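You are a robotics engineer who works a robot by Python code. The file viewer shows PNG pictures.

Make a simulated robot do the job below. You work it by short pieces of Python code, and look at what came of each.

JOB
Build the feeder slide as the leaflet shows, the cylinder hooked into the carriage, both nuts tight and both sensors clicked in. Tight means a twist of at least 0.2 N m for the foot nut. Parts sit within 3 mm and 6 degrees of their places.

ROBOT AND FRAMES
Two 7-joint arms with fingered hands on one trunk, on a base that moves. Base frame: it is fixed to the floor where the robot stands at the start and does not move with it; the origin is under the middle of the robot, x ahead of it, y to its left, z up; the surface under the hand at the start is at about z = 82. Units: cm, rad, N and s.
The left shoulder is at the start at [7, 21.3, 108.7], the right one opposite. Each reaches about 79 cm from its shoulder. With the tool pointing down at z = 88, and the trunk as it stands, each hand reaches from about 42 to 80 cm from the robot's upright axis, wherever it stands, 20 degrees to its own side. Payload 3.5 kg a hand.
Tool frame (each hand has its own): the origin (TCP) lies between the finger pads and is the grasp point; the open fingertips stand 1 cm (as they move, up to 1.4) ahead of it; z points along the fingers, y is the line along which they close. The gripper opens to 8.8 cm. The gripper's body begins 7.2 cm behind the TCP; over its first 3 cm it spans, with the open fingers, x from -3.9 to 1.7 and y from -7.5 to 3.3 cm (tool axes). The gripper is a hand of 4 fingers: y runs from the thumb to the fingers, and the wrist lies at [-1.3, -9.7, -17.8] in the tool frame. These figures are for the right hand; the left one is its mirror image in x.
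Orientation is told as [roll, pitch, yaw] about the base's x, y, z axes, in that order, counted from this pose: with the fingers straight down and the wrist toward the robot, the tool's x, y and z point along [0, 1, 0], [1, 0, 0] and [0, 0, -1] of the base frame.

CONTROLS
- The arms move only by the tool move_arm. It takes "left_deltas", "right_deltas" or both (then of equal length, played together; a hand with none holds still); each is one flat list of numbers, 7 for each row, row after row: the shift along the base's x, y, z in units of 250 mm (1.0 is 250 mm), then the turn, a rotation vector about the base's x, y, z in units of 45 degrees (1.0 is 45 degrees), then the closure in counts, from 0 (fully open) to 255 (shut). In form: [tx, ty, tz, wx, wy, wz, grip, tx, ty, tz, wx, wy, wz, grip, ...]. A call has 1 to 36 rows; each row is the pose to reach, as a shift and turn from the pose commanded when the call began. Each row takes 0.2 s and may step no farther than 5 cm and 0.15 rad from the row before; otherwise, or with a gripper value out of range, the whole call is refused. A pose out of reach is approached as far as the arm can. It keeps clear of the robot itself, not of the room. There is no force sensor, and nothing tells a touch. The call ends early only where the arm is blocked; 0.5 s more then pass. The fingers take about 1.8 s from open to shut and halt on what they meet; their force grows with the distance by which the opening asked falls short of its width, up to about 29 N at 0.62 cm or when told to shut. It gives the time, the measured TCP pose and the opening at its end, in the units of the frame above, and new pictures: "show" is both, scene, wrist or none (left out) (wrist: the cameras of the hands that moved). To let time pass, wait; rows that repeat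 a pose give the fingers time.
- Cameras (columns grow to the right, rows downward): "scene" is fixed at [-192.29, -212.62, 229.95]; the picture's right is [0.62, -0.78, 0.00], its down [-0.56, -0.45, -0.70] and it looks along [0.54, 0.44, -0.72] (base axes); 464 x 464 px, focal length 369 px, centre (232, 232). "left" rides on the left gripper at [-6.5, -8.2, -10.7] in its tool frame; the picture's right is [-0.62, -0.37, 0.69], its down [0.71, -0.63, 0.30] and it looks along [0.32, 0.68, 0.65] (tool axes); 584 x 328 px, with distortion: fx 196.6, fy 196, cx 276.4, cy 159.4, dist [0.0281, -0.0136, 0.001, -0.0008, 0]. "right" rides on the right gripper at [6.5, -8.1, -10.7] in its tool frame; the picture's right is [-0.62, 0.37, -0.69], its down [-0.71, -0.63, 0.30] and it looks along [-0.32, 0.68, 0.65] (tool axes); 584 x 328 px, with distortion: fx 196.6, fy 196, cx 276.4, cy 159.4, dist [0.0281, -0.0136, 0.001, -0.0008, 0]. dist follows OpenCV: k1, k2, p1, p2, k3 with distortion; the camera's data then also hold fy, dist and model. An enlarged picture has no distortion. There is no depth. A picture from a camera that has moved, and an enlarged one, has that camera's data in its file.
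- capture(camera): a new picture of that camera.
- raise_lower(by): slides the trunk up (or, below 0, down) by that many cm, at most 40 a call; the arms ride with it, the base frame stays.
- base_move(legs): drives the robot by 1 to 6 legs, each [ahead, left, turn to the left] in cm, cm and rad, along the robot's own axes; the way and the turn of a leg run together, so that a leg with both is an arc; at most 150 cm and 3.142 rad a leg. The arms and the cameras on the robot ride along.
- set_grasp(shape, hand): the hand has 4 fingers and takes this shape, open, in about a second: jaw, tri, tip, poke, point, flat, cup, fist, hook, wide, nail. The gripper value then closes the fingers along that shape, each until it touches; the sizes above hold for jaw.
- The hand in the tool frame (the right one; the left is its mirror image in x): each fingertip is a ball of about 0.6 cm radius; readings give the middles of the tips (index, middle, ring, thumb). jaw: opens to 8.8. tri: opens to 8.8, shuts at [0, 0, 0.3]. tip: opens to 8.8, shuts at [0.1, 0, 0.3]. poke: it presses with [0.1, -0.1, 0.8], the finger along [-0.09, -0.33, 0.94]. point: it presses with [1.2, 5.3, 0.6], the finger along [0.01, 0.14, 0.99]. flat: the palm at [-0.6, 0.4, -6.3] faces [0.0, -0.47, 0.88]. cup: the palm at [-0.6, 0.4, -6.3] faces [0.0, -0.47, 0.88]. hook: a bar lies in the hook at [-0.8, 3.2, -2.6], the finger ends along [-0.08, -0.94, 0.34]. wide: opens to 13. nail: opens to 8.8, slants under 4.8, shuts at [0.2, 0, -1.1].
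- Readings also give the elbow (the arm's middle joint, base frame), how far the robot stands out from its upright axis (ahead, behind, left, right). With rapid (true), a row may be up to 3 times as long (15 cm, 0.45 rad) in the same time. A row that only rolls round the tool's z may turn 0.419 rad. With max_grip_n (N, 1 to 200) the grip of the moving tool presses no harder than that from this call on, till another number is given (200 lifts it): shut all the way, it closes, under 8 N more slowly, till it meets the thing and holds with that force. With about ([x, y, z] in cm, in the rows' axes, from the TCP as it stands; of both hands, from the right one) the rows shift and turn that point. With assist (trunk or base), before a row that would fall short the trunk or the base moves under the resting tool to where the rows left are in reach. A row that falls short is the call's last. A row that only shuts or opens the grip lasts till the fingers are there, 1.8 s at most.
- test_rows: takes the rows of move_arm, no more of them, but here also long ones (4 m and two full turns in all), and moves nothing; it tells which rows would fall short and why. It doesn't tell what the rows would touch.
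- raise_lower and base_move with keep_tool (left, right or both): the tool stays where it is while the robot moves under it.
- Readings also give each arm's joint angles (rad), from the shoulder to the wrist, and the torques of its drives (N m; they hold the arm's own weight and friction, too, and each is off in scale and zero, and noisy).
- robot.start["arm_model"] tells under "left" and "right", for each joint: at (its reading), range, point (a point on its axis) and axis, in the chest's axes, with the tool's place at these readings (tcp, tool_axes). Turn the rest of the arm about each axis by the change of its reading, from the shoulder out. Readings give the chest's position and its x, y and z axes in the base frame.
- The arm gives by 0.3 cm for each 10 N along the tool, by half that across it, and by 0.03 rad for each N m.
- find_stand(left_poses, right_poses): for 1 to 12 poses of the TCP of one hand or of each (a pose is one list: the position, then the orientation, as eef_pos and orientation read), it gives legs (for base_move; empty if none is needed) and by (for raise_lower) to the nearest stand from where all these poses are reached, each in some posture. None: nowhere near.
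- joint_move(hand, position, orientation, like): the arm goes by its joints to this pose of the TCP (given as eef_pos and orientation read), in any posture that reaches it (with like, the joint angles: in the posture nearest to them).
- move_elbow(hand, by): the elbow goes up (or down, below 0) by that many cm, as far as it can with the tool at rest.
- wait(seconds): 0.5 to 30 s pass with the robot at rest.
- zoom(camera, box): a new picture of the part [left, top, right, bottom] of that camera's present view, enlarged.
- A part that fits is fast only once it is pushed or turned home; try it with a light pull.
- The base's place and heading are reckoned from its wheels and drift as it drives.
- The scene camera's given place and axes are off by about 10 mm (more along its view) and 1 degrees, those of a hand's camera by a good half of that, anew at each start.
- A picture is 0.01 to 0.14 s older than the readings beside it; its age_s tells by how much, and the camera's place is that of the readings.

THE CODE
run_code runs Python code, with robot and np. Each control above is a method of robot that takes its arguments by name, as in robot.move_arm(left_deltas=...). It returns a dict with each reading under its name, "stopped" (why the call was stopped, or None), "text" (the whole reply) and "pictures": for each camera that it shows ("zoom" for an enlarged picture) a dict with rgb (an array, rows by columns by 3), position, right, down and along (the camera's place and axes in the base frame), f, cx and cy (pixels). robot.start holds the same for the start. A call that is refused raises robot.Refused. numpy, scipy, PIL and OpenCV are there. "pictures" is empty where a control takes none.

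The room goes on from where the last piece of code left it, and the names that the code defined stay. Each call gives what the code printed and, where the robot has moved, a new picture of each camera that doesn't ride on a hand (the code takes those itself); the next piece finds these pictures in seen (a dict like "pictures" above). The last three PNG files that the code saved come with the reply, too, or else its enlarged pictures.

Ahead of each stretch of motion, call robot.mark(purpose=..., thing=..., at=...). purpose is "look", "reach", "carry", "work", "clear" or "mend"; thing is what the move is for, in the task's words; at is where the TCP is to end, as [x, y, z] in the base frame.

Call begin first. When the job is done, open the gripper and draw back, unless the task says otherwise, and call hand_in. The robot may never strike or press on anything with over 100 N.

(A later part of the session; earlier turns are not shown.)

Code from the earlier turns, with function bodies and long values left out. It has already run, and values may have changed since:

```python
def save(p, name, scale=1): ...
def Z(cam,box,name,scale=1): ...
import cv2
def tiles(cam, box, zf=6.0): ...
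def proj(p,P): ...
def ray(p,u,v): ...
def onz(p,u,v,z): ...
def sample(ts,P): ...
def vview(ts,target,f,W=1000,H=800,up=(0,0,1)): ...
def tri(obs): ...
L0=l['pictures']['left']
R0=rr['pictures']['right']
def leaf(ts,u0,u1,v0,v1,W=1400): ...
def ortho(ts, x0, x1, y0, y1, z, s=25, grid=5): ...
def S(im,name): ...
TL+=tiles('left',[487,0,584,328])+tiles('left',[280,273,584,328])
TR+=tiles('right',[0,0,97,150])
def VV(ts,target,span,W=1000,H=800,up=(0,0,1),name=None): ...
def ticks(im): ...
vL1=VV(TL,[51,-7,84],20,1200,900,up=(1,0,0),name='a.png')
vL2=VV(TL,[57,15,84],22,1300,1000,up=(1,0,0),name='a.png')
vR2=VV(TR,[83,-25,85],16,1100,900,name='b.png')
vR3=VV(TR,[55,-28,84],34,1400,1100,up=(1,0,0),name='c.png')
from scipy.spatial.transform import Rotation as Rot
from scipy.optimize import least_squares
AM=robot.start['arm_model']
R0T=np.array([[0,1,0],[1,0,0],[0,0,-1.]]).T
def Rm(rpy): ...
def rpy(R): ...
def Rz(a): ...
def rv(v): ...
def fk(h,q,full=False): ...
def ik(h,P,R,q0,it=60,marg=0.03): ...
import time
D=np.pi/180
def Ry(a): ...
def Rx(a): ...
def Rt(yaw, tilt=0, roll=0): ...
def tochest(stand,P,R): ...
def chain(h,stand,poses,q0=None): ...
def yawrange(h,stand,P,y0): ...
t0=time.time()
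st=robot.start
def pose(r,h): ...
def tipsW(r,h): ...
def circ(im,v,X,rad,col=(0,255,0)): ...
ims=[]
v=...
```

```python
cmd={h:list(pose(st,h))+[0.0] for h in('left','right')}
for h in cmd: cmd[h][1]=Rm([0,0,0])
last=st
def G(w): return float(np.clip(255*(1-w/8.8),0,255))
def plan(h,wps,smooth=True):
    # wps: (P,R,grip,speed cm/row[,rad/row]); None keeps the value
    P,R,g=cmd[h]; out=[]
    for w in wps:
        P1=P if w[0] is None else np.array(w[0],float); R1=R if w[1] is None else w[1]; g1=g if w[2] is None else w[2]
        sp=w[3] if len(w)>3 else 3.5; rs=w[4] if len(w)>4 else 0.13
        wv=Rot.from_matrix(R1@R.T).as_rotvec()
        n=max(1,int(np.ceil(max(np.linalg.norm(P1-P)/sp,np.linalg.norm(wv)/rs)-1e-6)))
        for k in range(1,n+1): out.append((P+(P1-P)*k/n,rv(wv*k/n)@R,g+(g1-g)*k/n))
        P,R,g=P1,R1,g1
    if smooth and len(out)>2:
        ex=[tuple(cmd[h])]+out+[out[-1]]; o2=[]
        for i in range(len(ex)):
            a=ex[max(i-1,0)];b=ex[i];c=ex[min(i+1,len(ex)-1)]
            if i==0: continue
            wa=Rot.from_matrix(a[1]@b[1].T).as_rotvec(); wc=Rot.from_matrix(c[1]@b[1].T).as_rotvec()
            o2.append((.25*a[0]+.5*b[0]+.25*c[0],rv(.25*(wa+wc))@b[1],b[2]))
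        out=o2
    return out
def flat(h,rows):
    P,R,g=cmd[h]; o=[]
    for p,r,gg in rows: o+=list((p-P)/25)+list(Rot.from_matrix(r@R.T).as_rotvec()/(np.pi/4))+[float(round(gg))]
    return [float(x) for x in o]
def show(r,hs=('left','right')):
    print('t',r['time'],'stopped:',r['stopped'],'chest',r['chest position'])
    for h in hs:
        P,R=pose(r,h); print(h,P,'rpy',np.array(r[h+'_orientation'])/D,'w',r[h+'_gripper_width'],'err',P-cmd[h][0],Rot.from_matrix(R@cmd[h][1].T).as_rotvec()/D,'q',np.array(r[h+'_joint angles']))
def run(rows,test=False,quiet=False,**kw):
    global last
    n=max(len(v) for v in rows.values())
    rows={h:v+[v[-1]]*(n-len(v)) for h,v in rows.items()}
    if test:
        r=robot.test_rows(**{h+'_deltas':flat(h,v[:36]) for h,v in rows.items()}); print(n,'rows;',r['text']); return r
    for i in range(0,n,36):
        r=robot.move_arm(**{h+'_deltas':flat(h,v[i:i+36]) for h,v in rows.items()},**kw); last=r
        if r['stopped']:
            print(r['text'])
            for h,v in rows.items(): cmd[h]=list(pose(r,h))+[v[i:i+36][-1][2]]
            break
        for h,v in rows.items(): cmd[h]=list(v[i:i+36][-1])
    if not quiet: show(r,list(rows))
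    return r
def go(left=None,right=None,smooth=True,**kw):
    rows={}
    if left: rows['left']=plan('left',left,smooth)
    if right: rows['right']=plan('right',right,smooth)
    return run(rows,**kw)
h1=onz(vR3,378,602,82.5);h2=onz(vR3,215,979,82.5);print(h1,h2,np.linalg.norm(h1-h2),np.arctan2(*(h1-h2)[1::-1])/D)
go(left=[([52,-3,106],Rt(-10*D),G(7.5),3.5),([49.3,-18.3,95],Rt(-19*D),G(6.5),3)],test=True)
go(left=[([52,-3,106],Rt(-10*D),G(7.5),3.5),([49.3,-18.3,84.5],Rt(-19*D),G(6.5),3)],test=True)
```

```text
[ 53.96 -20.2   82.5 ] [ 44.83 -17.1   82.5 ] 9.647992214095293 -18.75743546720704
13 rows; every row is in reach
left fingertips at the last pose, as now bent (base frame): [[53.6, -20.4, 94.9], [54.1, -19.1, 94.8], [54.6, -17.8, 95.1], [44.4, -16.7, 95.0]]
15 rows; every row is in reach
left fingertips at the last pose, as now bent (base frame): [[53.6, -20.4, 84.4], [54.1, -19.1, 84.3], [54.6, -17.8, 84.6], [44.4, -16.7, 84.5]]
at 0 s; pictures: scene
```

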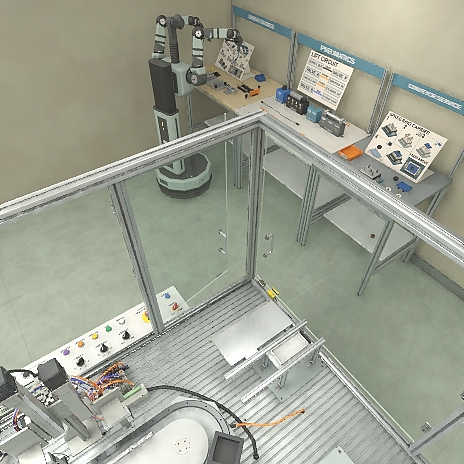

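```python
VIEWS={}
def addview(name,h,ts,r,stand):
    P,R=pose(r,h); VIEWS[name]=dict(h=h,ts=ts,P=P,R=R,stand=stand,r={k:v for k,v in r.items() if k!='pictures'})
addview('L0','left',TL,st,0); addview('R0','right',TR,st,0)
robot.mark(purpose='reach',thing='cylinder',at=[49.3,-18.5,84.5])
r=go(left=[([52,-3,106],Rt(-10*D),G(7.5),3.5),([49.3,-18.5,94.5],Rt(-19*D),G(6.5),3)])
print(r['text'])
def snap(name,h,stand,box=None,zf=4.0):
    c=robot.capture(camera=h); p=c['pictures'][h]
    ts=tiles(h,box or [0,0,584,328],zf)
    addview(name,h,ts,last,stand); VIEWS[name]['raw']=p
    return p
p=snap('L1','left',0); save(p,'a.png',2)
p=snap('R1','right',0,[0,0,300,328],6); save(p,'b.png',2)
```

```text
t 4.8 stopped: None chest [0.24, -0.16, 108.77]
left [ 49.12 -18.55  94.59] rpy [ -0.06   0.17 -18.91] w 6.43 err [-0.18 -0.05  0.09] [0.   0.18 0.09] q [ 2.07 -0.34  1.34  1.22  1.15  0.04 -0.28]
time: 4.8
left_eef_pos: [49.12, -18.55, 94.59]
left_orientation: [-0.001, 0.003, -0.33]
left_gripper_width: 6.43
left_shape: jaw
left_fingertips: [[-0.55, 3.74, 0.31], [0.91, 3.89, 0.36], [2.27, 3.9, -0.03], [0.01, -3.85, 0.29]]
left_joint angles: [2.073, -0.337, 1.337, 1.218, 1.154, 0.037, -0.281]
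left_joint torques: [13.45, 5.32, 4.73, -2.94, -0.3, 0.48, 0.35]
left_elbow: [31.08, 8.73, 120.96]
right_eef_pos: [46.83, -31.07, 115.83]
right_orientation: [0.0, 0.002, 0.001]
right_gripper_width: 8.76
right_shape: jaw
right_fingertips: [[0.52, 4.89, 0.16], [-0.93, 5.04, 0.31], [-2.36, 5.04, -0.02], [0.03, -4.94, 0.09]]
right_joint angles: [2.967, -0.22, -0.78, 1.775, -0.852, -0.604, 0.089]
right_joint torques: [7.32, -1.96, -0.93, -5.51, 0.11, 0.41, 0.04]
right_elbow: [14.19, -16.84, 136.71]
left joints allow a turn about the tool's z of: [1.745, 0.0]
trunk travel left (down, up): [-65.0, 19.0]
robot x, y, heading: [0.27, 0.39, 0.001]
stands out: [55.4, 26.5, 27.9, 37.0]
chest position: [0.24, -0.16, 108.77]
chest axes: [[1.0, 0.0, -0.0028], [0.0, 1.0, 0.0012], [0.0028, -0.0012, 1.0]]
at 5 s; pictures: scene, a.png, b.png
```

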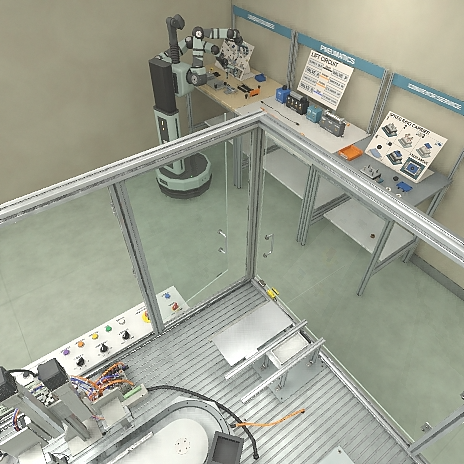

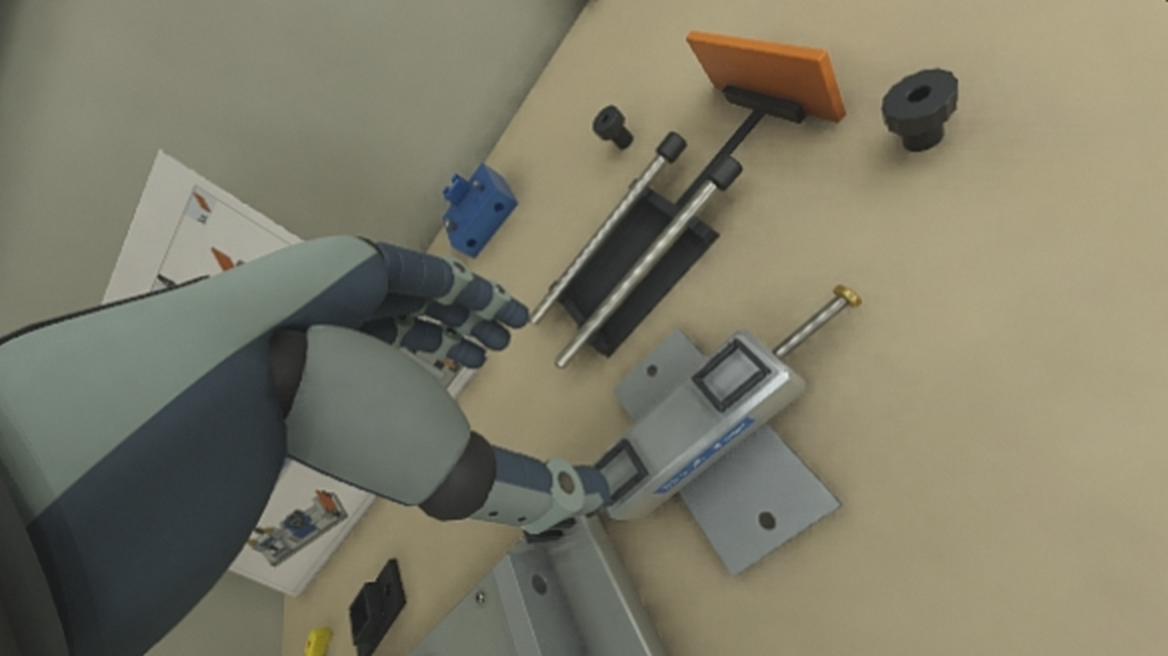

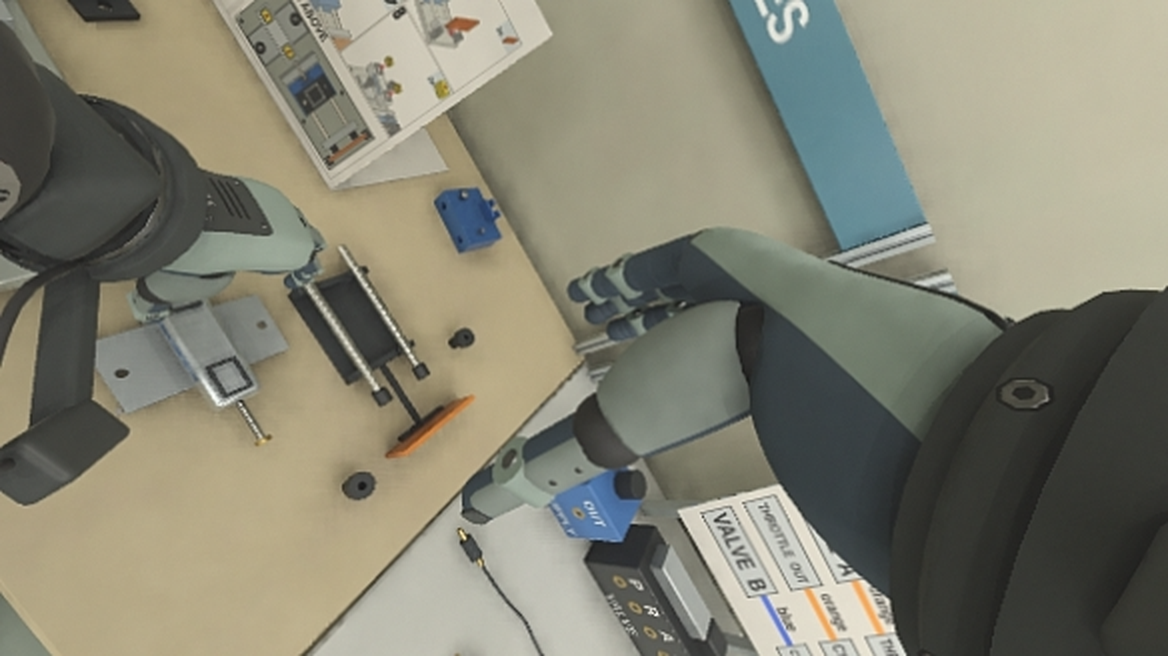

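```python
HE={'left':np.zeros(6),'right':np.zeros(6)}   # hand-eye corrections (camera frame)
VN={}      # per-view small corrections
STAND={0:np.zeros(3)}  # odometry frame -> world (x,y,th)
def camC(p): 
    C=np.array([p['right'],p['down'],p['along']]).T; U,_,Vt=np.linalg.svd(C); return U@Vt
def campose(name,he=None,vn=None,sd=None):
    V=VIEWS[name]; p=V['ts'][0]
    if 'C' not in V: V['C']=camC(p)
    C=V['C']; he=HE[V['h']] if he is None else he
    vn=VN.get(name,np.zeros(6)) if vn is None else vn
    sd=STAND[V['stand']] if sd is None else sd
    o=p['position']+C@he[:3]; C2=C@cv2.Rodrigues(he[3:])[0]
    Rn=cv2.Rodrigues(vn[3:])[0]; o=V['P']+Rn@(o-V['P'])+vn[:3]; C2=Rn@C2
    c,s=np.cos(sd[2]),np.sin(sd[2]); Rs=np.array([[c,-s,0],[s,c,0],[0,0,1]])
    return Rs@o+[sd[0],sd[1],0],Rs@C2
def cts(name):
    o,C=campose(name)
    return [dict(p,position=o,right=C[:,0],down=C[:,1],along=C[:,2]) for p in VIEWS[name]['ts']]
def CV(name,target,span,W=1000,H=800,up=(1,0,0),out=None):
    v=VV(cts(name),target,span,W,H,up,out); v['name']=name; v['C']=campose(name)[1]; return v
OBS=[]  # (view, point, ray in camera frame, sigma cm)
PTS={}
def addobs(v,pt,u,w,sig=0.025):
    global OBS
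    OBS=[o for o in OBS if not(o[0]==v['name'] and o[1]==pt)]
    OBS.append((v['name'],pt,v['C'].T@ray(v,u,w),sig))
SHEET={}
def sheet(items,out,span=3.0,n=200,cols=7):
    SHEET.clear(); rows=(len(items)+cols-1)//cols
    im=np.zeros((rows*n,cols*n,3),np.uint8)
    for i,(vn,pt) in enumerate(items):
        v=CV(vn,PTS[pt],span,n,n); r_,c_=divmod(i,cols); SHEET[(r_,c_)]=(v,pt)
        t=v['rgb'].astype(np.float32)/255; t=(t**0.75*255).astype(np.uint8).copy()
        cv2.putText(t,vn+' '+pt,(3,12),0,0.42,(255,0,0),1); t[0,:]=255;t[:,0]=255
        m=n//2
        for a,b in(((m,0),(m,6)),((0,m),(6,m)),((m,n-7),(m,n)),((n-7,m),(n,m))): cv2.line(t,a,b,(255,0,0),1)
        t[m,m]=(255,0,0)
        im[r_*n:(r_+1)*n,c_*n:(c_+1)*n]=t
    SHEET['n']=n; S(im,out)
def picks(lst,sig=0.025):
    n=SHEET['n']
    for x,y in lst:
        v,pt=SHEET[(int(y//n),int(x//n))]; addobs(v,pt,x%n,y%n,sig)
PTS.update(scrC=[56.27,-0.32,83.52],blkTL=[53.93,-5.5,86.57],blkTR=[53.5,-7,86.63],h1=h1,h2=h2,
 f1=onz(vR3,283,528,82.5),f2=onz(vR3,508,607,82.5),f3=onz(vR3,76,974,82.5),f4=onz(vR3,324,1064,82.5),
 nutF=onz(vR3,999,99,85.7),nutN=onz(vR3,1091,847,85.7),kF=onz(vR3,1209,286,87.3),kN=onz(vR3,1131,651,87.3),
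 c1=onz(vR2,223,474,85.5),c2=onz(vR2,775,629,85.5),c3=onz(vR2,920,338,85.5),c4=onz(vR2,404,203,85.5),
 led1=onz(v if False else VV(TL,[66,22,83],24,1200,900,up=(1,0,0)),494,149,83.9))
items=[(a,p) for p in ['scrC','blkTL','blkTR','c1','c4'] for a in('L0','R0','L1')]+[(a,p) for p in ['h1','h2','f2','f3','f4','nutF','nutN','kF','kN','c2','c3'] for a in('R0','L1')]+[('L0','led1'),('L1','led1'),('L0','f1'),('R0','f1'),('L1','f1')]
sheet(items,'a.png',span=4.0)
```

```text
at 5 s; pictures: a.png
```

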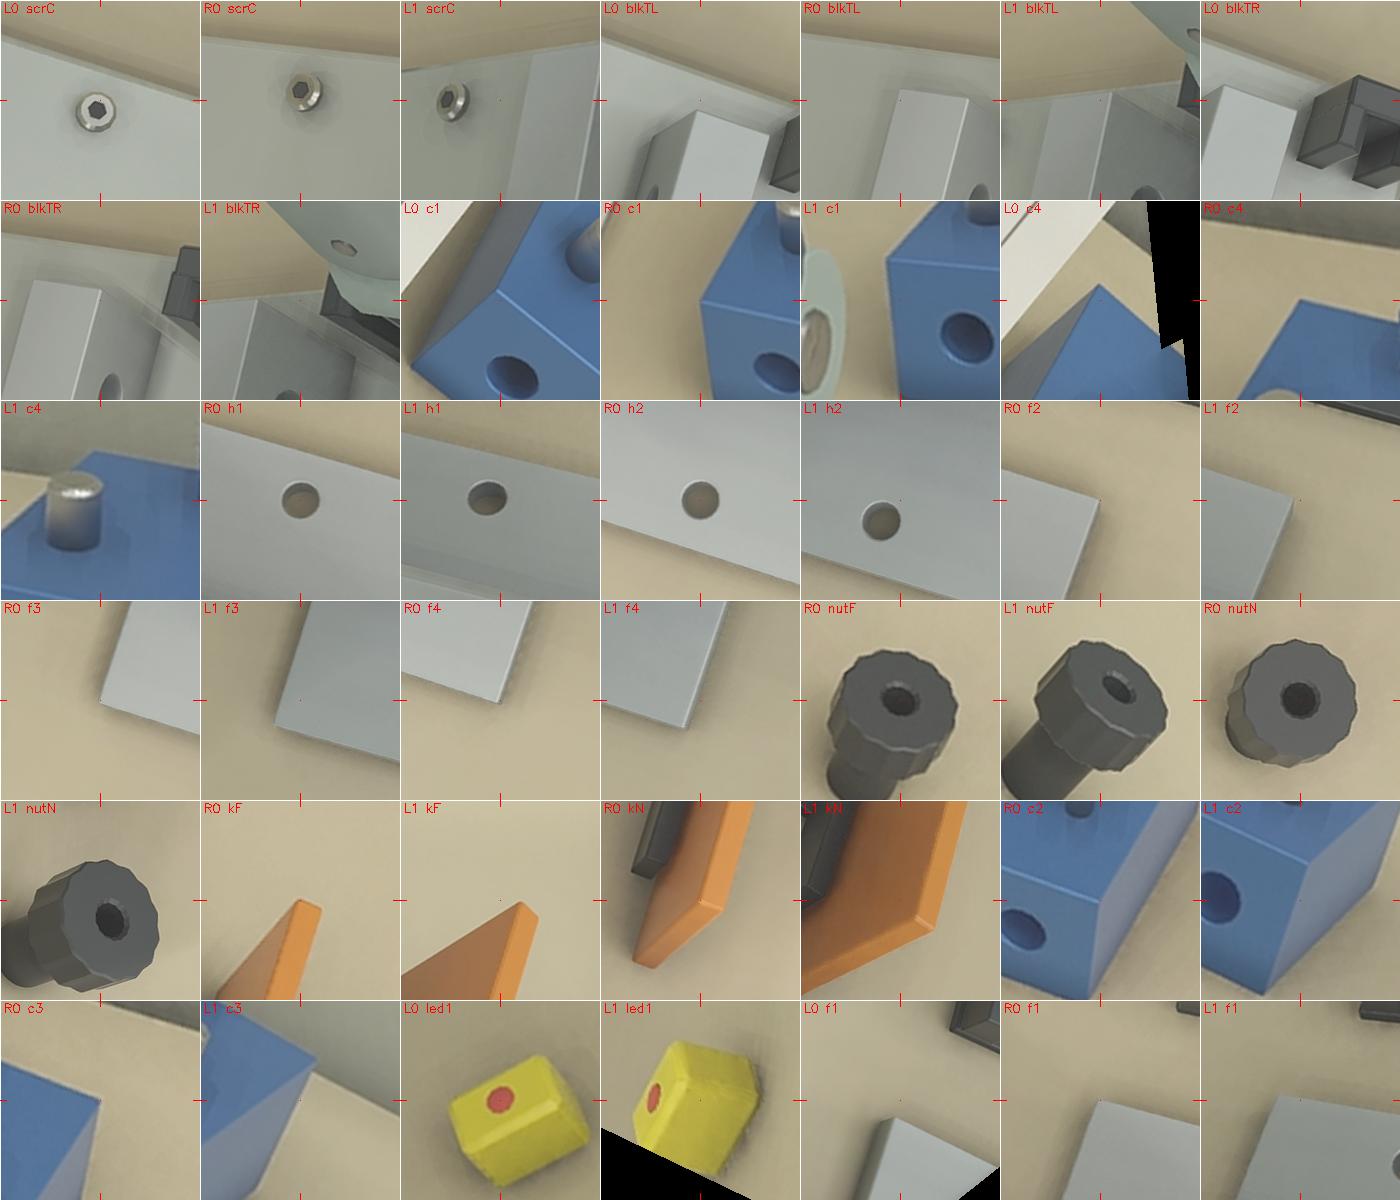

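```python
picks([(97,110),(300,90),(446,99),(697,110),(900,89),(1055,97),(1297,111),(101,290),(258,299),(498,290),(700,300),(886,259),(1099,284),(1300,300),
(94,451),(300,500),(487,497),(700,500),(881,521),(1100,500),(1293,497),(100,702),(275,724),(498,702),(685,727),(900,700),(1119,688),(1300,700),
(112,921),(300,900),(520,902),(700,900),(917,916),(1100,900),(1306,865),(100,1100),(317,1059),(500,1099),(654,1098),(895,1117),(1099,1101),(1279,1094)])
TIPOBS=[]
for h,nm,pk in(('left','L0',{0:(1,268,122),1:(1,165,170),2:(1,55,198),3:(3,185,212)}),('right','R0',{0:(1,155,108),1:(1,255,160),2:(1,360,183),3:(3,245,168)})):
    T=tipsW(st,h); C=camC(VIEWS[nm]['ts'][0]); o=VIEWS[nm]['ts'][0]['position']
    for i,(j,u,w) in pk.items():
        v=VV(VIEWS[nm]['ts'][:1],T[j],6,500,450,up=(1,0,0))
        TIPOBS.append((h,C.T@ray(v,u,w),C.T@(T[i]-o),C.T@VIEWS[nm]['R'][:,2]))
EXTRA=[]
def BA(tipsig=0.2,verbose=True):
    from scipy.sparse import lil_matrix
    vs=sorted({o[0] for o in OBS}); ps=sorted({o[1] for o in OBS}); ss=[s for s in STAND if s!=0]
    vi={v:13+6*i for i,v in enumerate(vs)}; b=13+6*len(vs); si={s:b+3*i for i,s in enumerate(ss)}; b+=3*len(ss); pi={p:b+3*i for i,p in enumerate(ps)}
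    x0=np.r_[HE['left'],HE['right'],0,np.ravel([VN.get(v,np.zeros(6)) for v in vs]),np.ravel([STAND[s] for s in ss]),np.ravel([PTS[p] for p in ps])]
    ov=np.array([vs.index(o[0]) for o in OBS]); op=np.array([ps.index(o[1]) for o in OBS]); od=np.array([o[2] for o in OBS]); osg=np.array([o[3] for o in OBS])
    P0=np.array([PTS[p] for p in ps],float)
    def res(x,det=False):
        he={'left':x[:6],'right':x[6:12]}; X=x[b:].reshape(-1,3)
        cp=[campose(v,he[VIEWS[v]['h']],x[vi[v]:vi[v]+6],x[si[VIEWS[v]['stand']]:si[VIEWS[v]['stand']]+3] if VIEWS[v]['stand'] else None) for v in vs]
        O=np.array([c[0] for c in cp])[ov]; Cc=np.array([c[1] for c in cp])[ov]
        dw=np.einsum('nij,nj->ni',Cc,od); e1=np.cross(X[op]-O,dw)
        if det: return np.linalg.norm(e1,axis=1)
        e=e1/osg[:,None]; nn=np.linalg.norm(e,axis=1,keepdims=True); e=e/(1+(nn/2.5)**2)**0.25
        out=[e.ravel()]
        for h in he: out+=[he[h][:3]/0.5,he[h][3:]/0.008]
        for v in vs: out+=[x[vi[v]:vi[v]+3]/0.04,x[vi[v]+3:vi[v]+6]/0.0012]
        for s in ss: out+=[x[si[s]:si[s]+3]/[2,2,0.05]]
        for h,d,T,zt in TIPOBS: out.append(np.cross(T+zt*x[12]-he[h][:3],cv2.Rodrigues(he[h][3:])[0]@d)/tipsig)
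        out.append([x[12]/0.3]); out.append((X-P0).ravel()/20)
        for f in EXTRA: out.append(np.atleast_1d(f({p:X[i] for i,p in enumerate(ps)})))
        return np.concatenate(out)
    s=least_squares(res,x0,x_scale='jac',max_nfev=40); x=s.x
    sd=np.sqrt(np.diag(np.linalg.inv(s.jac.T@s.jac)))
    HE['left']=x[:6];HE['right']=x[6:12]
    for v in vs: VN[v]=x[vi[v]:vi[v]+6]
    for k in ss: STAND[k]=x[si[k]:si[k]+3]
    for p in ps: PTS[p]=x[pi[p]:pi[p]+3]
    e=res(x,True)
    print('cost',round(s.cost,1),'rms',round(float(np.sqrt((e**2).mean())),3),'tipz',round(x[12],2),'bad',[(OBS[i][0],OBS[i][1],round(e[i],2)) for i in np.where(e>2.5*osg)[0]])
    for h,k in(('left',0),('right',6)): print(h,HE[h][:3],HE[h][3:]/D,'sd',sd[k:k+3],sd[k+3:k+6]/D)
    for k in ss: print('stand',k,STAND[k][:2],STAND[k][2]/D)
    if verbose:
        for v in vs: print(v,VN[v][:3],VN[v][3:]/D)
        for p in ps: print(p,PTS[p],sd[pi[p]:pi[p]+3])
BA()
```

```text
cost 10.3 rms 0.012 tipz -0.27 bad []
left [0.58 0.05 0.55] [-0.17  0.84 -0.22] sd [0.18 0.12 0.22] [0.26 0.15 0.11]
right [-0.16  0.56 -0.48] [-0.07 -0.08 -0.07] sd [0.2  0.13 0.23] [0.18 0.27 0.17]
L0 [ 0.   -0.01  0.01] [-0.02 -0.   -0.01]
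L1 [ 0.    0.   -0.01] [0.02 0.01 0.01]
R0 [-0.    0.01  0.  ] [-0. -0.  0.]
blkTL [53.26 -5.75 86.75] [0.21 0.1  0.27]
blkTR [52.82 -7.23 86.76] [0.21 0.1  0.27]
c1 [ 81.37 -20.44  85.24] [0.27 0.15 0.28]
c2 [ 78.3  -28.2   85.15] [0.26 0.15 0.29]
c3 [ 84.16 -30.65  85.3 ] [0.28 0.17 0.3 ]
c4 [ 87.48 -22.94  85.21] [0.29 0.17 0.29]
f1 [ 54.98 -17.89  82.57] [0.21 0.1  0.28]
f2 [ 53.05 -23.52  82.62] [0.21 0.1  0.31]
f3 [ 44.01 -14.16  82.52] [0.2  0.13 0.38]
f4 [ 42.17 -19.72  81.9 ] [0.23 0.17 1.25]
h1 [ 53.07 -20.37  82.66] [0.21 0.1  0.31]
h2 [ 44.   -17.24  82.44] [0.2  0.12 0.49]
kF [ 60.39 -40.41  86.9 ] [0.2  0.15 0.29]
kN [ 50.88 -37.67  87.  ] [0.18 0.13 0.29]
led1 [71.93 22.97 83.72] [0.32 0.15 0.3 ]
nutF [ 66.55 -35.9   85.39] [0.22 0.15 0.29]
nutN [ 46.76 -36.89  85.36] [0.18 0.13 0.3 ]
scrC [55.46 -0.69 83.9 ] [0.23 0.11 0.27]
at 5 s; pictures: none, as the robot has not moved
```

```python
def flatc(names,sig=0.04): return lambda P:[(P[n][2]-np.mean([P[m][2] for m in names]))/sig for n in names]
EXTRA+=[flatc(['c1','c2','c3','c4']),flatc(['h1','h2','f1','f2','f3','f4']),flatc(['nutF','nutN']),flatc(['kF','kN']),flatc(['blkTL','blkTR'])]
BA(verbose=False)
for k in PTS: print(k,PTS[k],end='; ')
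cc=(PTS['h1']+PTS['h2'])/2; cy=np.arctan2(*(PTS['h1']-PTS['h2'])[1::-1]); print('\n',cc,cy/D,np.linalg.norm(PTS['h1']-PTS['h2']))
def err(h): return pose(last,h)[0]-cmd[h][0]
tgt=np.array([cc[0],cc[1],84.55])-err('left')
robot.mark(purpose='reach',thing='cylinder',at=[float(x) for x in tgt])
r=go(left=[(tgt+[0,0,5],Rt(cy),G(5.8),2.5),(tgt,None,G(5.5),1.5)])
p=snap('L2','left',0); save(p,'a.png',2)
```

```text
cost 12.1 rms 0.013 tipz -0.27 bad []
left [0.59 0.05 0.54] [-0.19  0.86 -0.22] sd [0.18 0.11 0.22] [0.21 0.12 0.11]
right [-0.15  0.56 -0.48] [-0.08 -0.11 -0.09] sd [0.2  0.13 0.22] [0.17 0.24 0.16]
scrC [55.43 -0.7  83.9 ]; blkTL [53.24 -5.75 86.76]; blkTR [52.8  -7.23 86.76]; h1 [ 53.08 -20.36  82.59]; h2 [ 43.95 -17.27  82.59]; f1 [ 54.95 -17.89  82.58]; f2 [ 53.04 -23.52  82.59]; f3 [ 43.98 -14.18  82.59]; f4 [ 42.07 -19.8   82.59]; nutF [ 66.56 -35.91  85.36]; nutN [ 46.74 -36.9   85.35]; kF [ 60.37 -40.4   86.91]; kN [ 50.89 -37.7   86.94]; c1 [ 81.35 -20.44  85.22]; c2 [ 78.21 -28.18  85.19]; c3 [ 84.21 -30.66  85.23]; c4 [ 87.44 -22.93  85.21]; led1 [71.9  22.96 83.71]; 
 [ 48.52 -18.81  82.59] -18.740163806444375 9.640200440265854
t 6.8 stopped: None chest [0.24, -0.17, 108.77]
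left [ 48.49 -18.84  84.58] rpy [  0.06   0.17 -18.91] w 5.55 err [-0.21 -0.08  0.12] [ 0.11  0.14 -0.17] q [ 1.89 -0.38  1.18  1.26  1.03  0.2  -0.21]
at 7 s; pictures: scene, a.png
```

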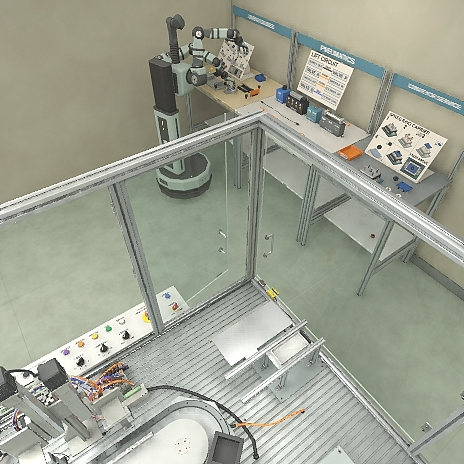

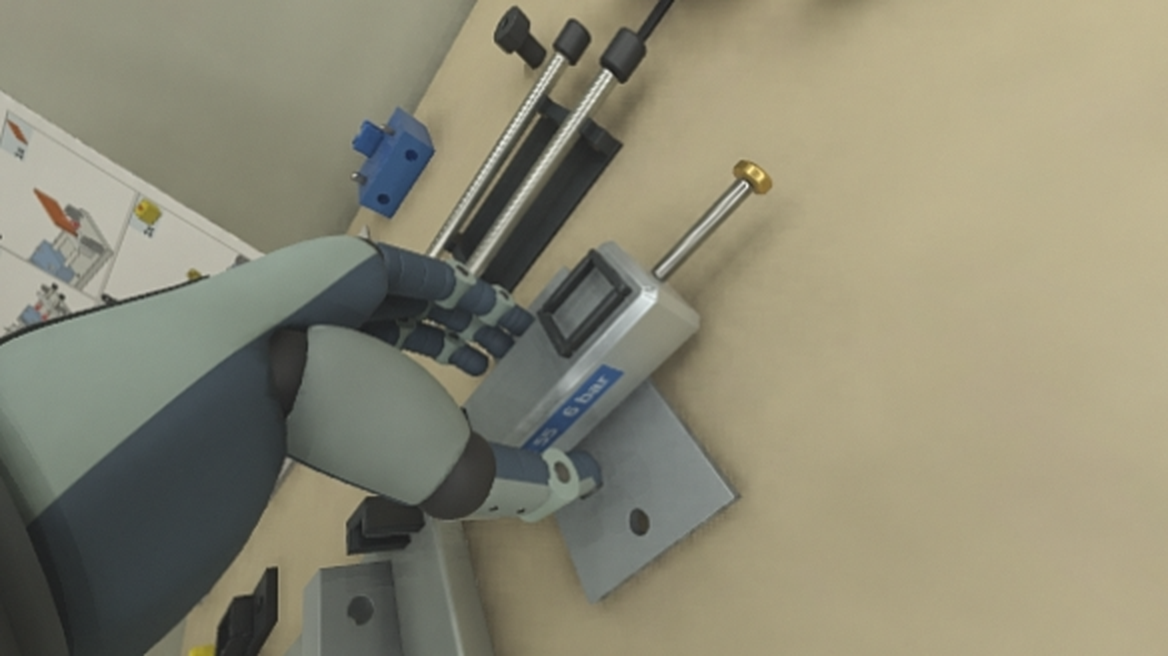

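```python
def grip(h,g,**kw):
    r=run({h:[(cmd[h][0],cmd[h][1],g)]},**kw); print(r[h+'_fingertips']); return r
r=grip('left',255)
p=snap('L3','left',0); save(p,'b.png',2)
cR=Rz(cy); 
PTS.update(head=cc+cR@[0,-9.8,1.5],hoF=[51.1,-6.75,85.5],hoN=[46.1,-5.3,85.5],blkNL=[44.5,-3.2,86.76],blkNR=[44.05,-4.7,86.76],chL=[80.8,-21.9,83.8],chR=[78.9,-26.7,83.8],rimA=cc+cR@[1.1,-5.3,3.6],rimB=cc+cR@[-1.1,-5.3,3.6],rimC=cc+cR@[-1.1,-2.4,3.6])
items=[('L2',p) for p in ['h2','f3','f4','c1','c2','c3','nutF','blkTR','blkTL','led1']]+[(a,p) for p in ['head','hoF','chL','chR','rimA','rimB','rimC'] for a in('R0','L1','L2')]+[('L0','chL'),('L0','blkNL'),('L0','blkNR'),('R0','led1')]
sheet(items,'a.png',span=4.0)
```

```text
t 8.5 stopped: None chest [0.24, -0.17, 108.77]
left [ 48.46 -18.84  84.57] rpy [  0.06   0.23 -18.91] w 2.66 err [-0.24 -0.08  0.11] [ 0.13  0.2  -0.17] q [ 1.89 -0.38  1.18  1.26  1.03  0.2  -0.21]
[[-0.48, 1.74, 0.34], [0.94, 1.78, 0.28], [2.19, 1.84, 0.04], [-0.18, -2.1, 0.3]]
at 9 s; pictures: scene, b.png, a.png
```

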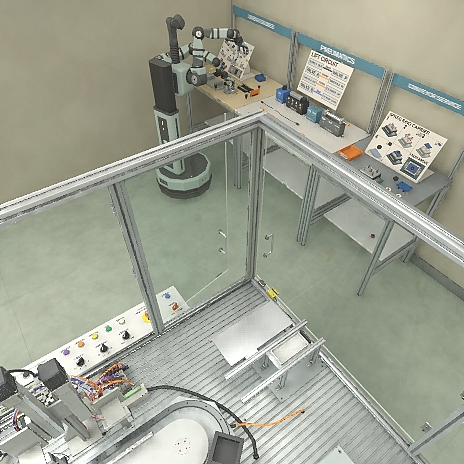

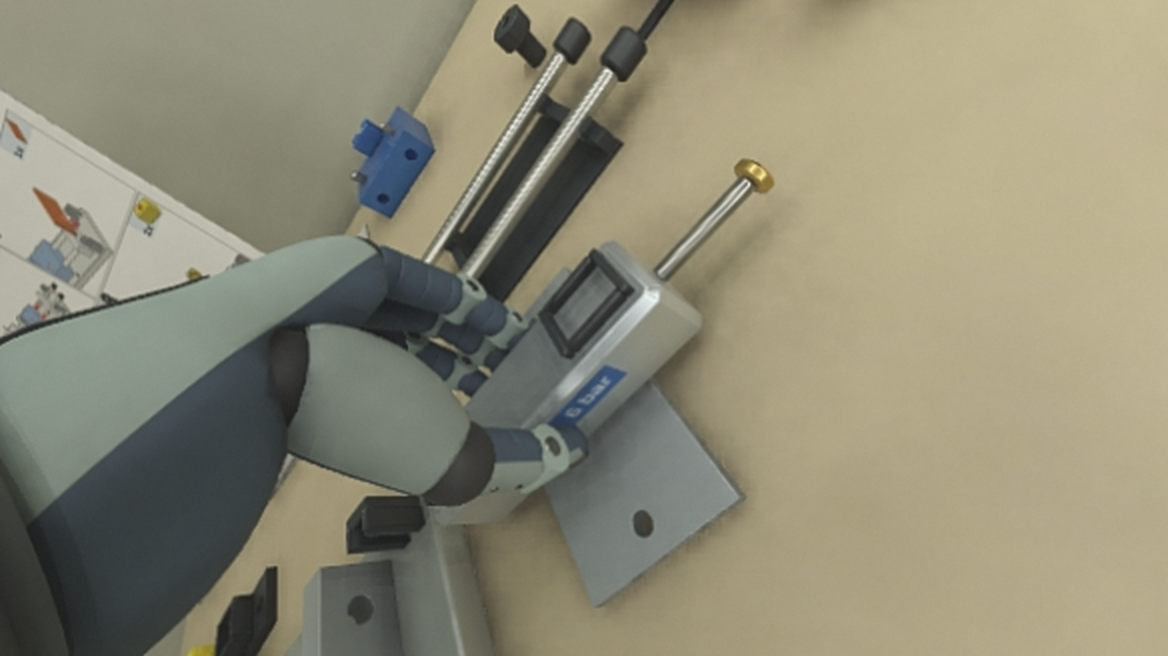

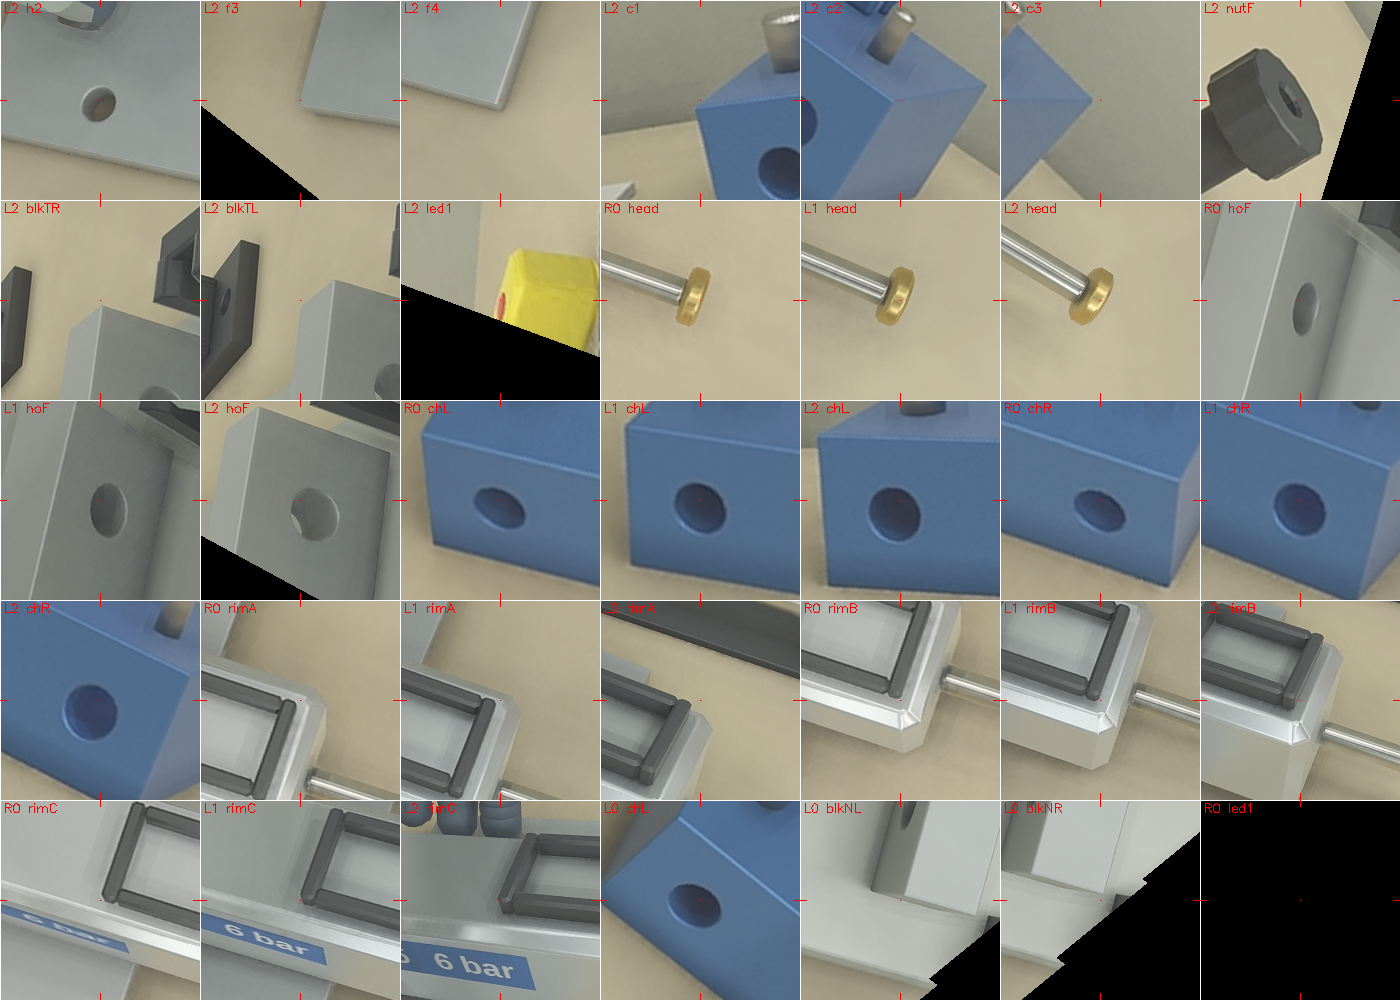

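```python
picks([(98,104),(302,107),(502,107),(695,106),(893,100),(1092,100),(1291,100),(101,306),(333,280),(693,296),(895,296),(1091,296),(1306,309),
(109,510),(315,514),(499,508),(700,508),(895,514),(1099,511),(1300,509),(91,712),(695,906)])
picks([(290,704),(488,702),(684,703),(895,692),(1093,692),(1289,703),(109,895),(308,899),(506,908)],sig=0.04)
BA(verbose=False)
for k in PTS: print(k,np.array(PTS[k]),end='; ')
print()
def viewtest(h,P,R,pts):
    V=VIEWS['L1' if h=='left' else 'R1']; p=V['raw']; 
    A=R@V['R'].T; q=dict(p,position=P+A@(p['position']-V['P']),right=A@p['right'],down=A@p['down'],along=A@p['along'])
    return q['position'],np.round(proj(q,np.array(pts,float))[0]).tolist()
pts=[[51,-6.7,85.4],[46,-5.3,85.4],[48.5,-15,85.4],[43.5,-13,85.4],[55,8,85.4],[50,9.5,85.4],[60,16,85]]
for P,y in(([54,12,112],-20),([54,10,110],-45),([52,10,106],-50),([54,9,106],-45)):
    print(P,y,viewtest('left',np.array(P,float),Rt(y*D),pts))
```

```text
cost 62.9 rms 0.093 tipz -0.26 bad [('L2', 'f4', np.float64(0.07)), ('L2', 'blkTL', np.float64(0.78))]
left [0.62 0.02 0.53] [-0.28  0.85 -0.1 ] sd [0.18 0.11 0.21] [0.18 0.1  0.09]
right [-0.12  0.51 -0.47] [-0.16 -0.22 -0.13] sd [0.19 0.13 0.21] [0.16 0.21 0.15]
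scrC [55.38 -0.66 83.88]; blkTL [53.2  -5.72 86.71]; blkTR [52.75 -7.2  86.74]; h1 [ 53.05 -20.33  82.49]; h2 [ 43.91 -17.22  82.5 ]; f1 [ 54.91 -17.86  82.49]; f2 [ 53.01 -23.49  82.48]; f3 [ 43.93 -14.12  82.46]; f4 [ 42.01 -19.78  82.47]; nutF [ 66.61 -35.92  85.17]; nutN [ 46.73 -36.94  85.17]; kF [ 60.4  -40.44  86.74]; kN [ 50.9  -37.74  86.77]; c1 [ 81.31 -20.4   85.13]; c2 [ 78.17 -28.15  85.1 ]; c3 [ 84.19 -30.63  85.11]; c4 [ 87.4 -22.9  85.1]; led1 [71.82 22.98 83.76]; head [ 45.38 -27.94  84.11]; hoF [50.94 -6.71 85.17]; hoN [46.1 -5.3 85.5]; blkNL [44.5  -3.2  86.76]; blkNR [44.05 -4.7  86.76]; chL [ 80.7  -21.85  83.55]; chR [ 78.71 -26.68  83.55]; rimA [ 47.73 -23.94  86.16]; rimB [ 45.96 -23.34  85.87]; rimC [ 46.81 -20.85  85.84]; 
[54, 12, 112] -20 (array([ 44.02,   8.56, 122.68]), [[479.0, 127.0], [525.0, 146.0], [535.0, 76.0], [584.0, 95.0], [398.0, 202.0], [429.0, 229.0], [350.0, 226.0]])
[54, 10, 110] -45 (array([ 43.5 ,  11.1 , 120.68]), [[412.0, 125.0], [453.0, 127.0], [430.0, 77.0], [473.0, 77.0], [382.0, 212.0], [420.0, 227.0], [349.0, 256.0]])
[52, 10, 106] -50 (array([ 41.64,  12.01, 116.68]), [[381.0, 119.0], [418.0, 117.0], [394.0, 71.0], [433.0, 67.0], [358.0, 208.0], [395.0, 221.0], [329.0, 258.0]])
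[54, 9, 106] -45 (array([ 43.5 ,  10.1 , 116.68]), [[405.0, 120.0], [449.0, 122.0], [425.0, 68.0], [472.0, 65.0], [372.0, 215.0], [413.0, 233.0], [337.0, 263.0]])
at 9 s; pictures: none, as the robot has not moved
```

```python
OBS=[o for o in OBS if not(o[0]=='L2' and o[1]=='blkTL')]
BA(verbose=False)
carC=np.mean([PTS[k] for k in('c1','c2','c3','c4')],0); dd=PTS['c3']+PTS['c4']-PTS['c1']-PTS['c2']; carY=np.arctan2(dd[1],dd[0]); print(carC,carY/D,np.linalg.norm(dd)/2)
ims=[]
for n in('R0','L1','L2'):
    v=CV(n,carC+[1.2,-0.5,0.5],9,460,460,up=(0,0,1)); ims.append(v)
S(ticks(np.hstack([v['rgb'] for v in ims])),'a.png'); ims1=ims
ims=[]
for n in('R0','L1'):
    v=CV(n,[58,-25.5,84],21,1300,620,up=(1,-0.28,0)); ims.append(v)
S(ticks(np.vstack([v['rgb'] for v in ims])),'b.png'); ims2=ims
```

```text
cost 23.2 rms 0.017 tipz -0.25 bad [('L2', 'f4', np.float64(0.07))]
left [0.62 0.02 0.53] [-0.27  0.86 -0.1 ] sd [0.18 0.11 0.21] [0.18 0.1  0.09]
right [-0.12  0.51 -0.48] [-0.18 -0.23 -0.14] sd [0.19 0.13 0.21] [0.16 0.21 0.15]
[ 82.76 -25.53  85.1 ] -22.333262219960115 6.540355195261792
at 9 s; pictures: a.png, b.png
```

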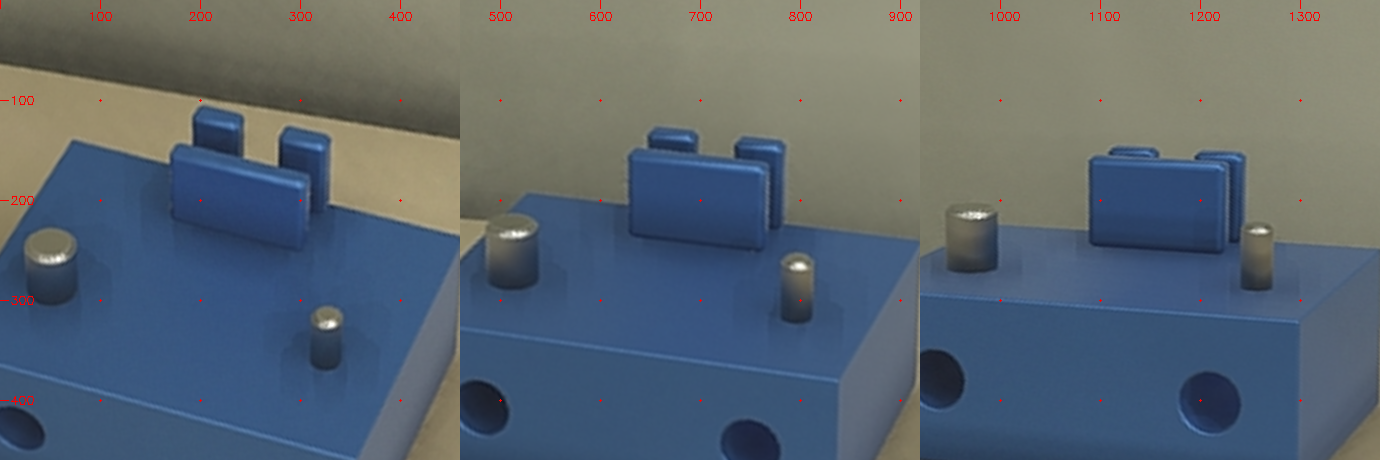

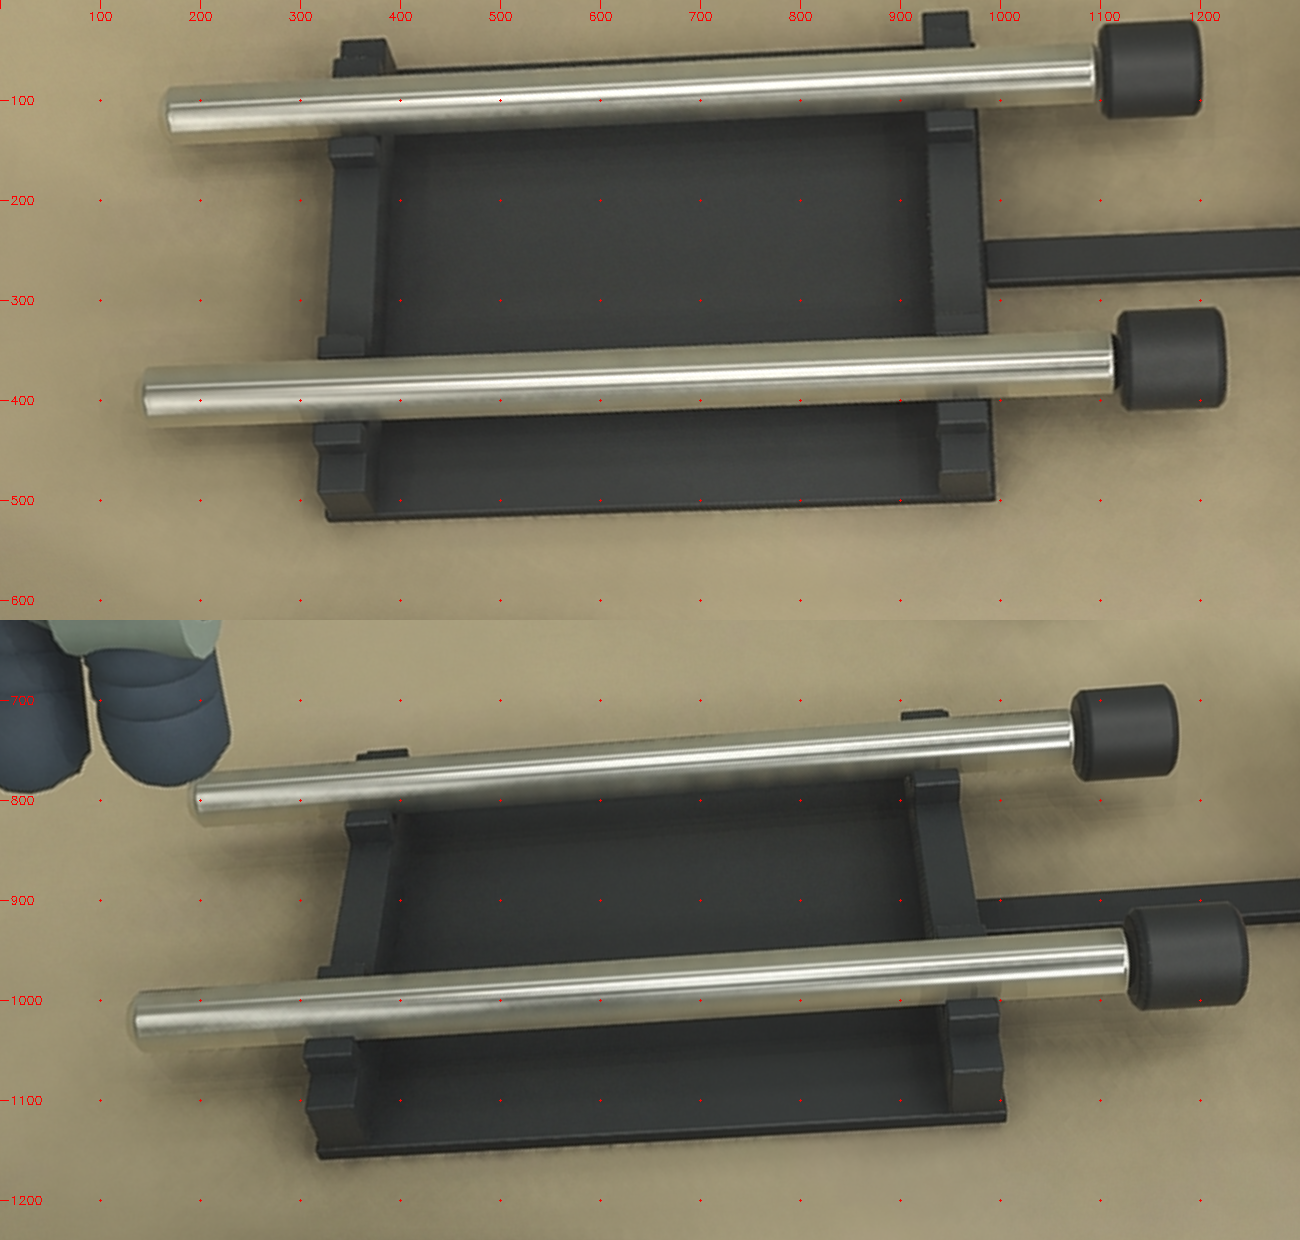

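```python
a,b=ims2
for k,(p,q) in {'farTip':((160,116),(190,799)),'farSh':((1100,73),(1078,739)),'farEnd':((1200,68),(1172,731)),'nearTip':((135,397),(128,1022)),'nearSh':((1119,360),(1133,960)),'nearEnd':((1225,357),(1243,954)),'lugN':((937,412),(951,1009)),'lugF':((926,122),(918,779)),'trayN':((994,497),(1005,1112))}.items():
    X,e_=tri([(a,*p),(b,q[0],q[1]-620)]); PTS[k]=X; print(k,X,np.round(e_,2))
for r_ in('far','near'):
    d=PTS[r_+'Sh']-PTS[r_+'Tip']; print(np.linalg.norm(d),np.arctan2(d[0],-d[1])/D)
cRm=Rz(carY)
for k,ps in {'tineL':((218,112),(673,131),(1134,149)),'tineR':((305,133),(760,141),(1220,153)),'wallTR':((306,180),(766,165),(1223,162)),'pinB':((51,243),(512,224),(972,209)),'pinS':((327,315),(797,259),(1258,226))}.items():
    X,e_=tri([(v,p[0]-460*i,p[1]) for i,(v,p) in enumerate(zip(ims1,ps))]); print(k,X,cRm.T@(X-carC),np.round(e_,2))
TILT=13.5*D
Rc=Rt(carY,TILT)
# contact line: thumb ball 0.7 under the top, finger balls 1.1 above it; balls lie 0.3 ahead of the TCP
mid=carC+[0,0,0.2]
Pc=mid-Rc@np.array([-0.2,0,0.3]); print(Pc)
for stand in [(6,0,0,108.5),(7,0,0,108.5),(8,0,0,108.5),(7,0,0,103),(9,0,0,108.5),(5,0,10*D,108.5)]:
    o=chain('right',stand,[(Pc+[0,0,5],Rc),(Pc,Rc),([53,4,92],Rt(74*D,TILT)),([53,4,87],Rt(74*D,TILT)),([57,-28,85],Rt(-16*D)),([44,-10,85.2],Rt(-16*D,-20*D)),([49,-11,85.2],Rt(-16*D,25*D))])
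    print(np.array(stand),[round(float(x[1]),3) for x in o],o[1][0],o[-2][0])
print(robot.find_stand(right_poses=[list(Pc)+list(rpy(Rc))])['text'])
```

```text
farTip [ 64.2  -18.51  83.9 ] [0. 0.]
farSh [ 59.85 -33.79  83.81] [0.02 0.02]
farEnd [ 59.4  -35.34  83.85] [0.01 0.01]
nearTip [ 59.26 -17.03  83.83] [0.01 0.01]
nearSh [ 54.86 -32.36  83.86] [0.03 0.03]
nearEnd [ 54.37 -33.94  83.88] [0.03 0.03]
lugN [ 54.89 -29.37  83.9 ] [0.03 0.03]
lugF [ 59.86 -30.8   83.89] [0.04 0.04]
trayN [ 53.84 -29.92  82.33] [0.01 0.01]
15.890412808919587 -15.899173777289514
15.944283061831058 -16.01909428755442
tineL [ 86.04 -25.85  86.88] [3.16 0.94 1.78] [0.01 0.01 0.01]
tineR [ 85.34 -27.54  86.89] [ 3.15 -0.88  1.79] [0.   0.01 0.  ]
wallTR [ 83.86 -27.48  86.95] [ 1.75 -1.39  1.85] [0.01 0.02 0.03]
pinB [ 82.96 -22.56  86.26] [-0.95  2.82  1.16] [0.01 0.01 0.  ]
pinS [ 80.77 -27.75  86.28] [-1.   -2.81  1.18] [0.01 0.02 0.02]
[ 82.77 -25.31  85.59]
[  6.    0.    0.  108.5] [0.0, 0.0, 0.0, 0.0, 0.0, 0.0, 0.042] [ 1.72 -0.17 -0.54  0.67 -0.04 -0.32  0.72] [ 2.67 -0.37  0.24  2.26 -0.02 -0.09  0.7 ]
[  7.    0.    0.  108.5] [0.0, 0.0, 0.0, 0.0, 0.0, 0.0, 0.061] [ 1.77 -0.2  -0.53  0.79 -0.04 -0.25  0.73] [ 2.69 -0.37  0.26  2.3  -0.02 -0.07  0.71]
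[  8.    0.    0.  108.5] [0.0, 0.0, 0.0, 0.0, 0.0, 0.0, 0.081] [ 1.81 -0.23 -0.53  0.9  -0.05 -0.2   0.73] [ 2.71 -0.37  0.28  2.34 -0.01 -0.05  0.72]
[  7   0   0 103] [0.0, 0.0, 0.0, 0.0, 0.0, 0.0, 0.005] [ 1.89 -0.22 -0.55  0.85 -0.1  -0.31  0.72] [ 2.9  -0.37  0.23  2.3  -0.12 -0.25  0.69]
[  9.    0.    0.  108.5] [0.0, 0.0, 0.0, 0.0, 0.0, 0.0, 0.1] [ 1.85 -0.26 -0.53  0.99 -0.05 -0.15  0.73] [ 2.73 -0.37  0.3   2.37 -0.   -0.04  0.74]
[  5.     0.     0.17 108.5 ] [0.0, 0.0, 0.0, 0.0, 0.0, 0.0, 0.031] [ 1.83 -0.05 -0.58  0.95 -0.06 -0.16  0.71] [ 2.67 -0.37  0.01  2.38 -0.14 -0.02  0.69]
legs: [[22.5, 7.5, 0.0]]
by: 0.0
at 9 s; pictures: scene
```

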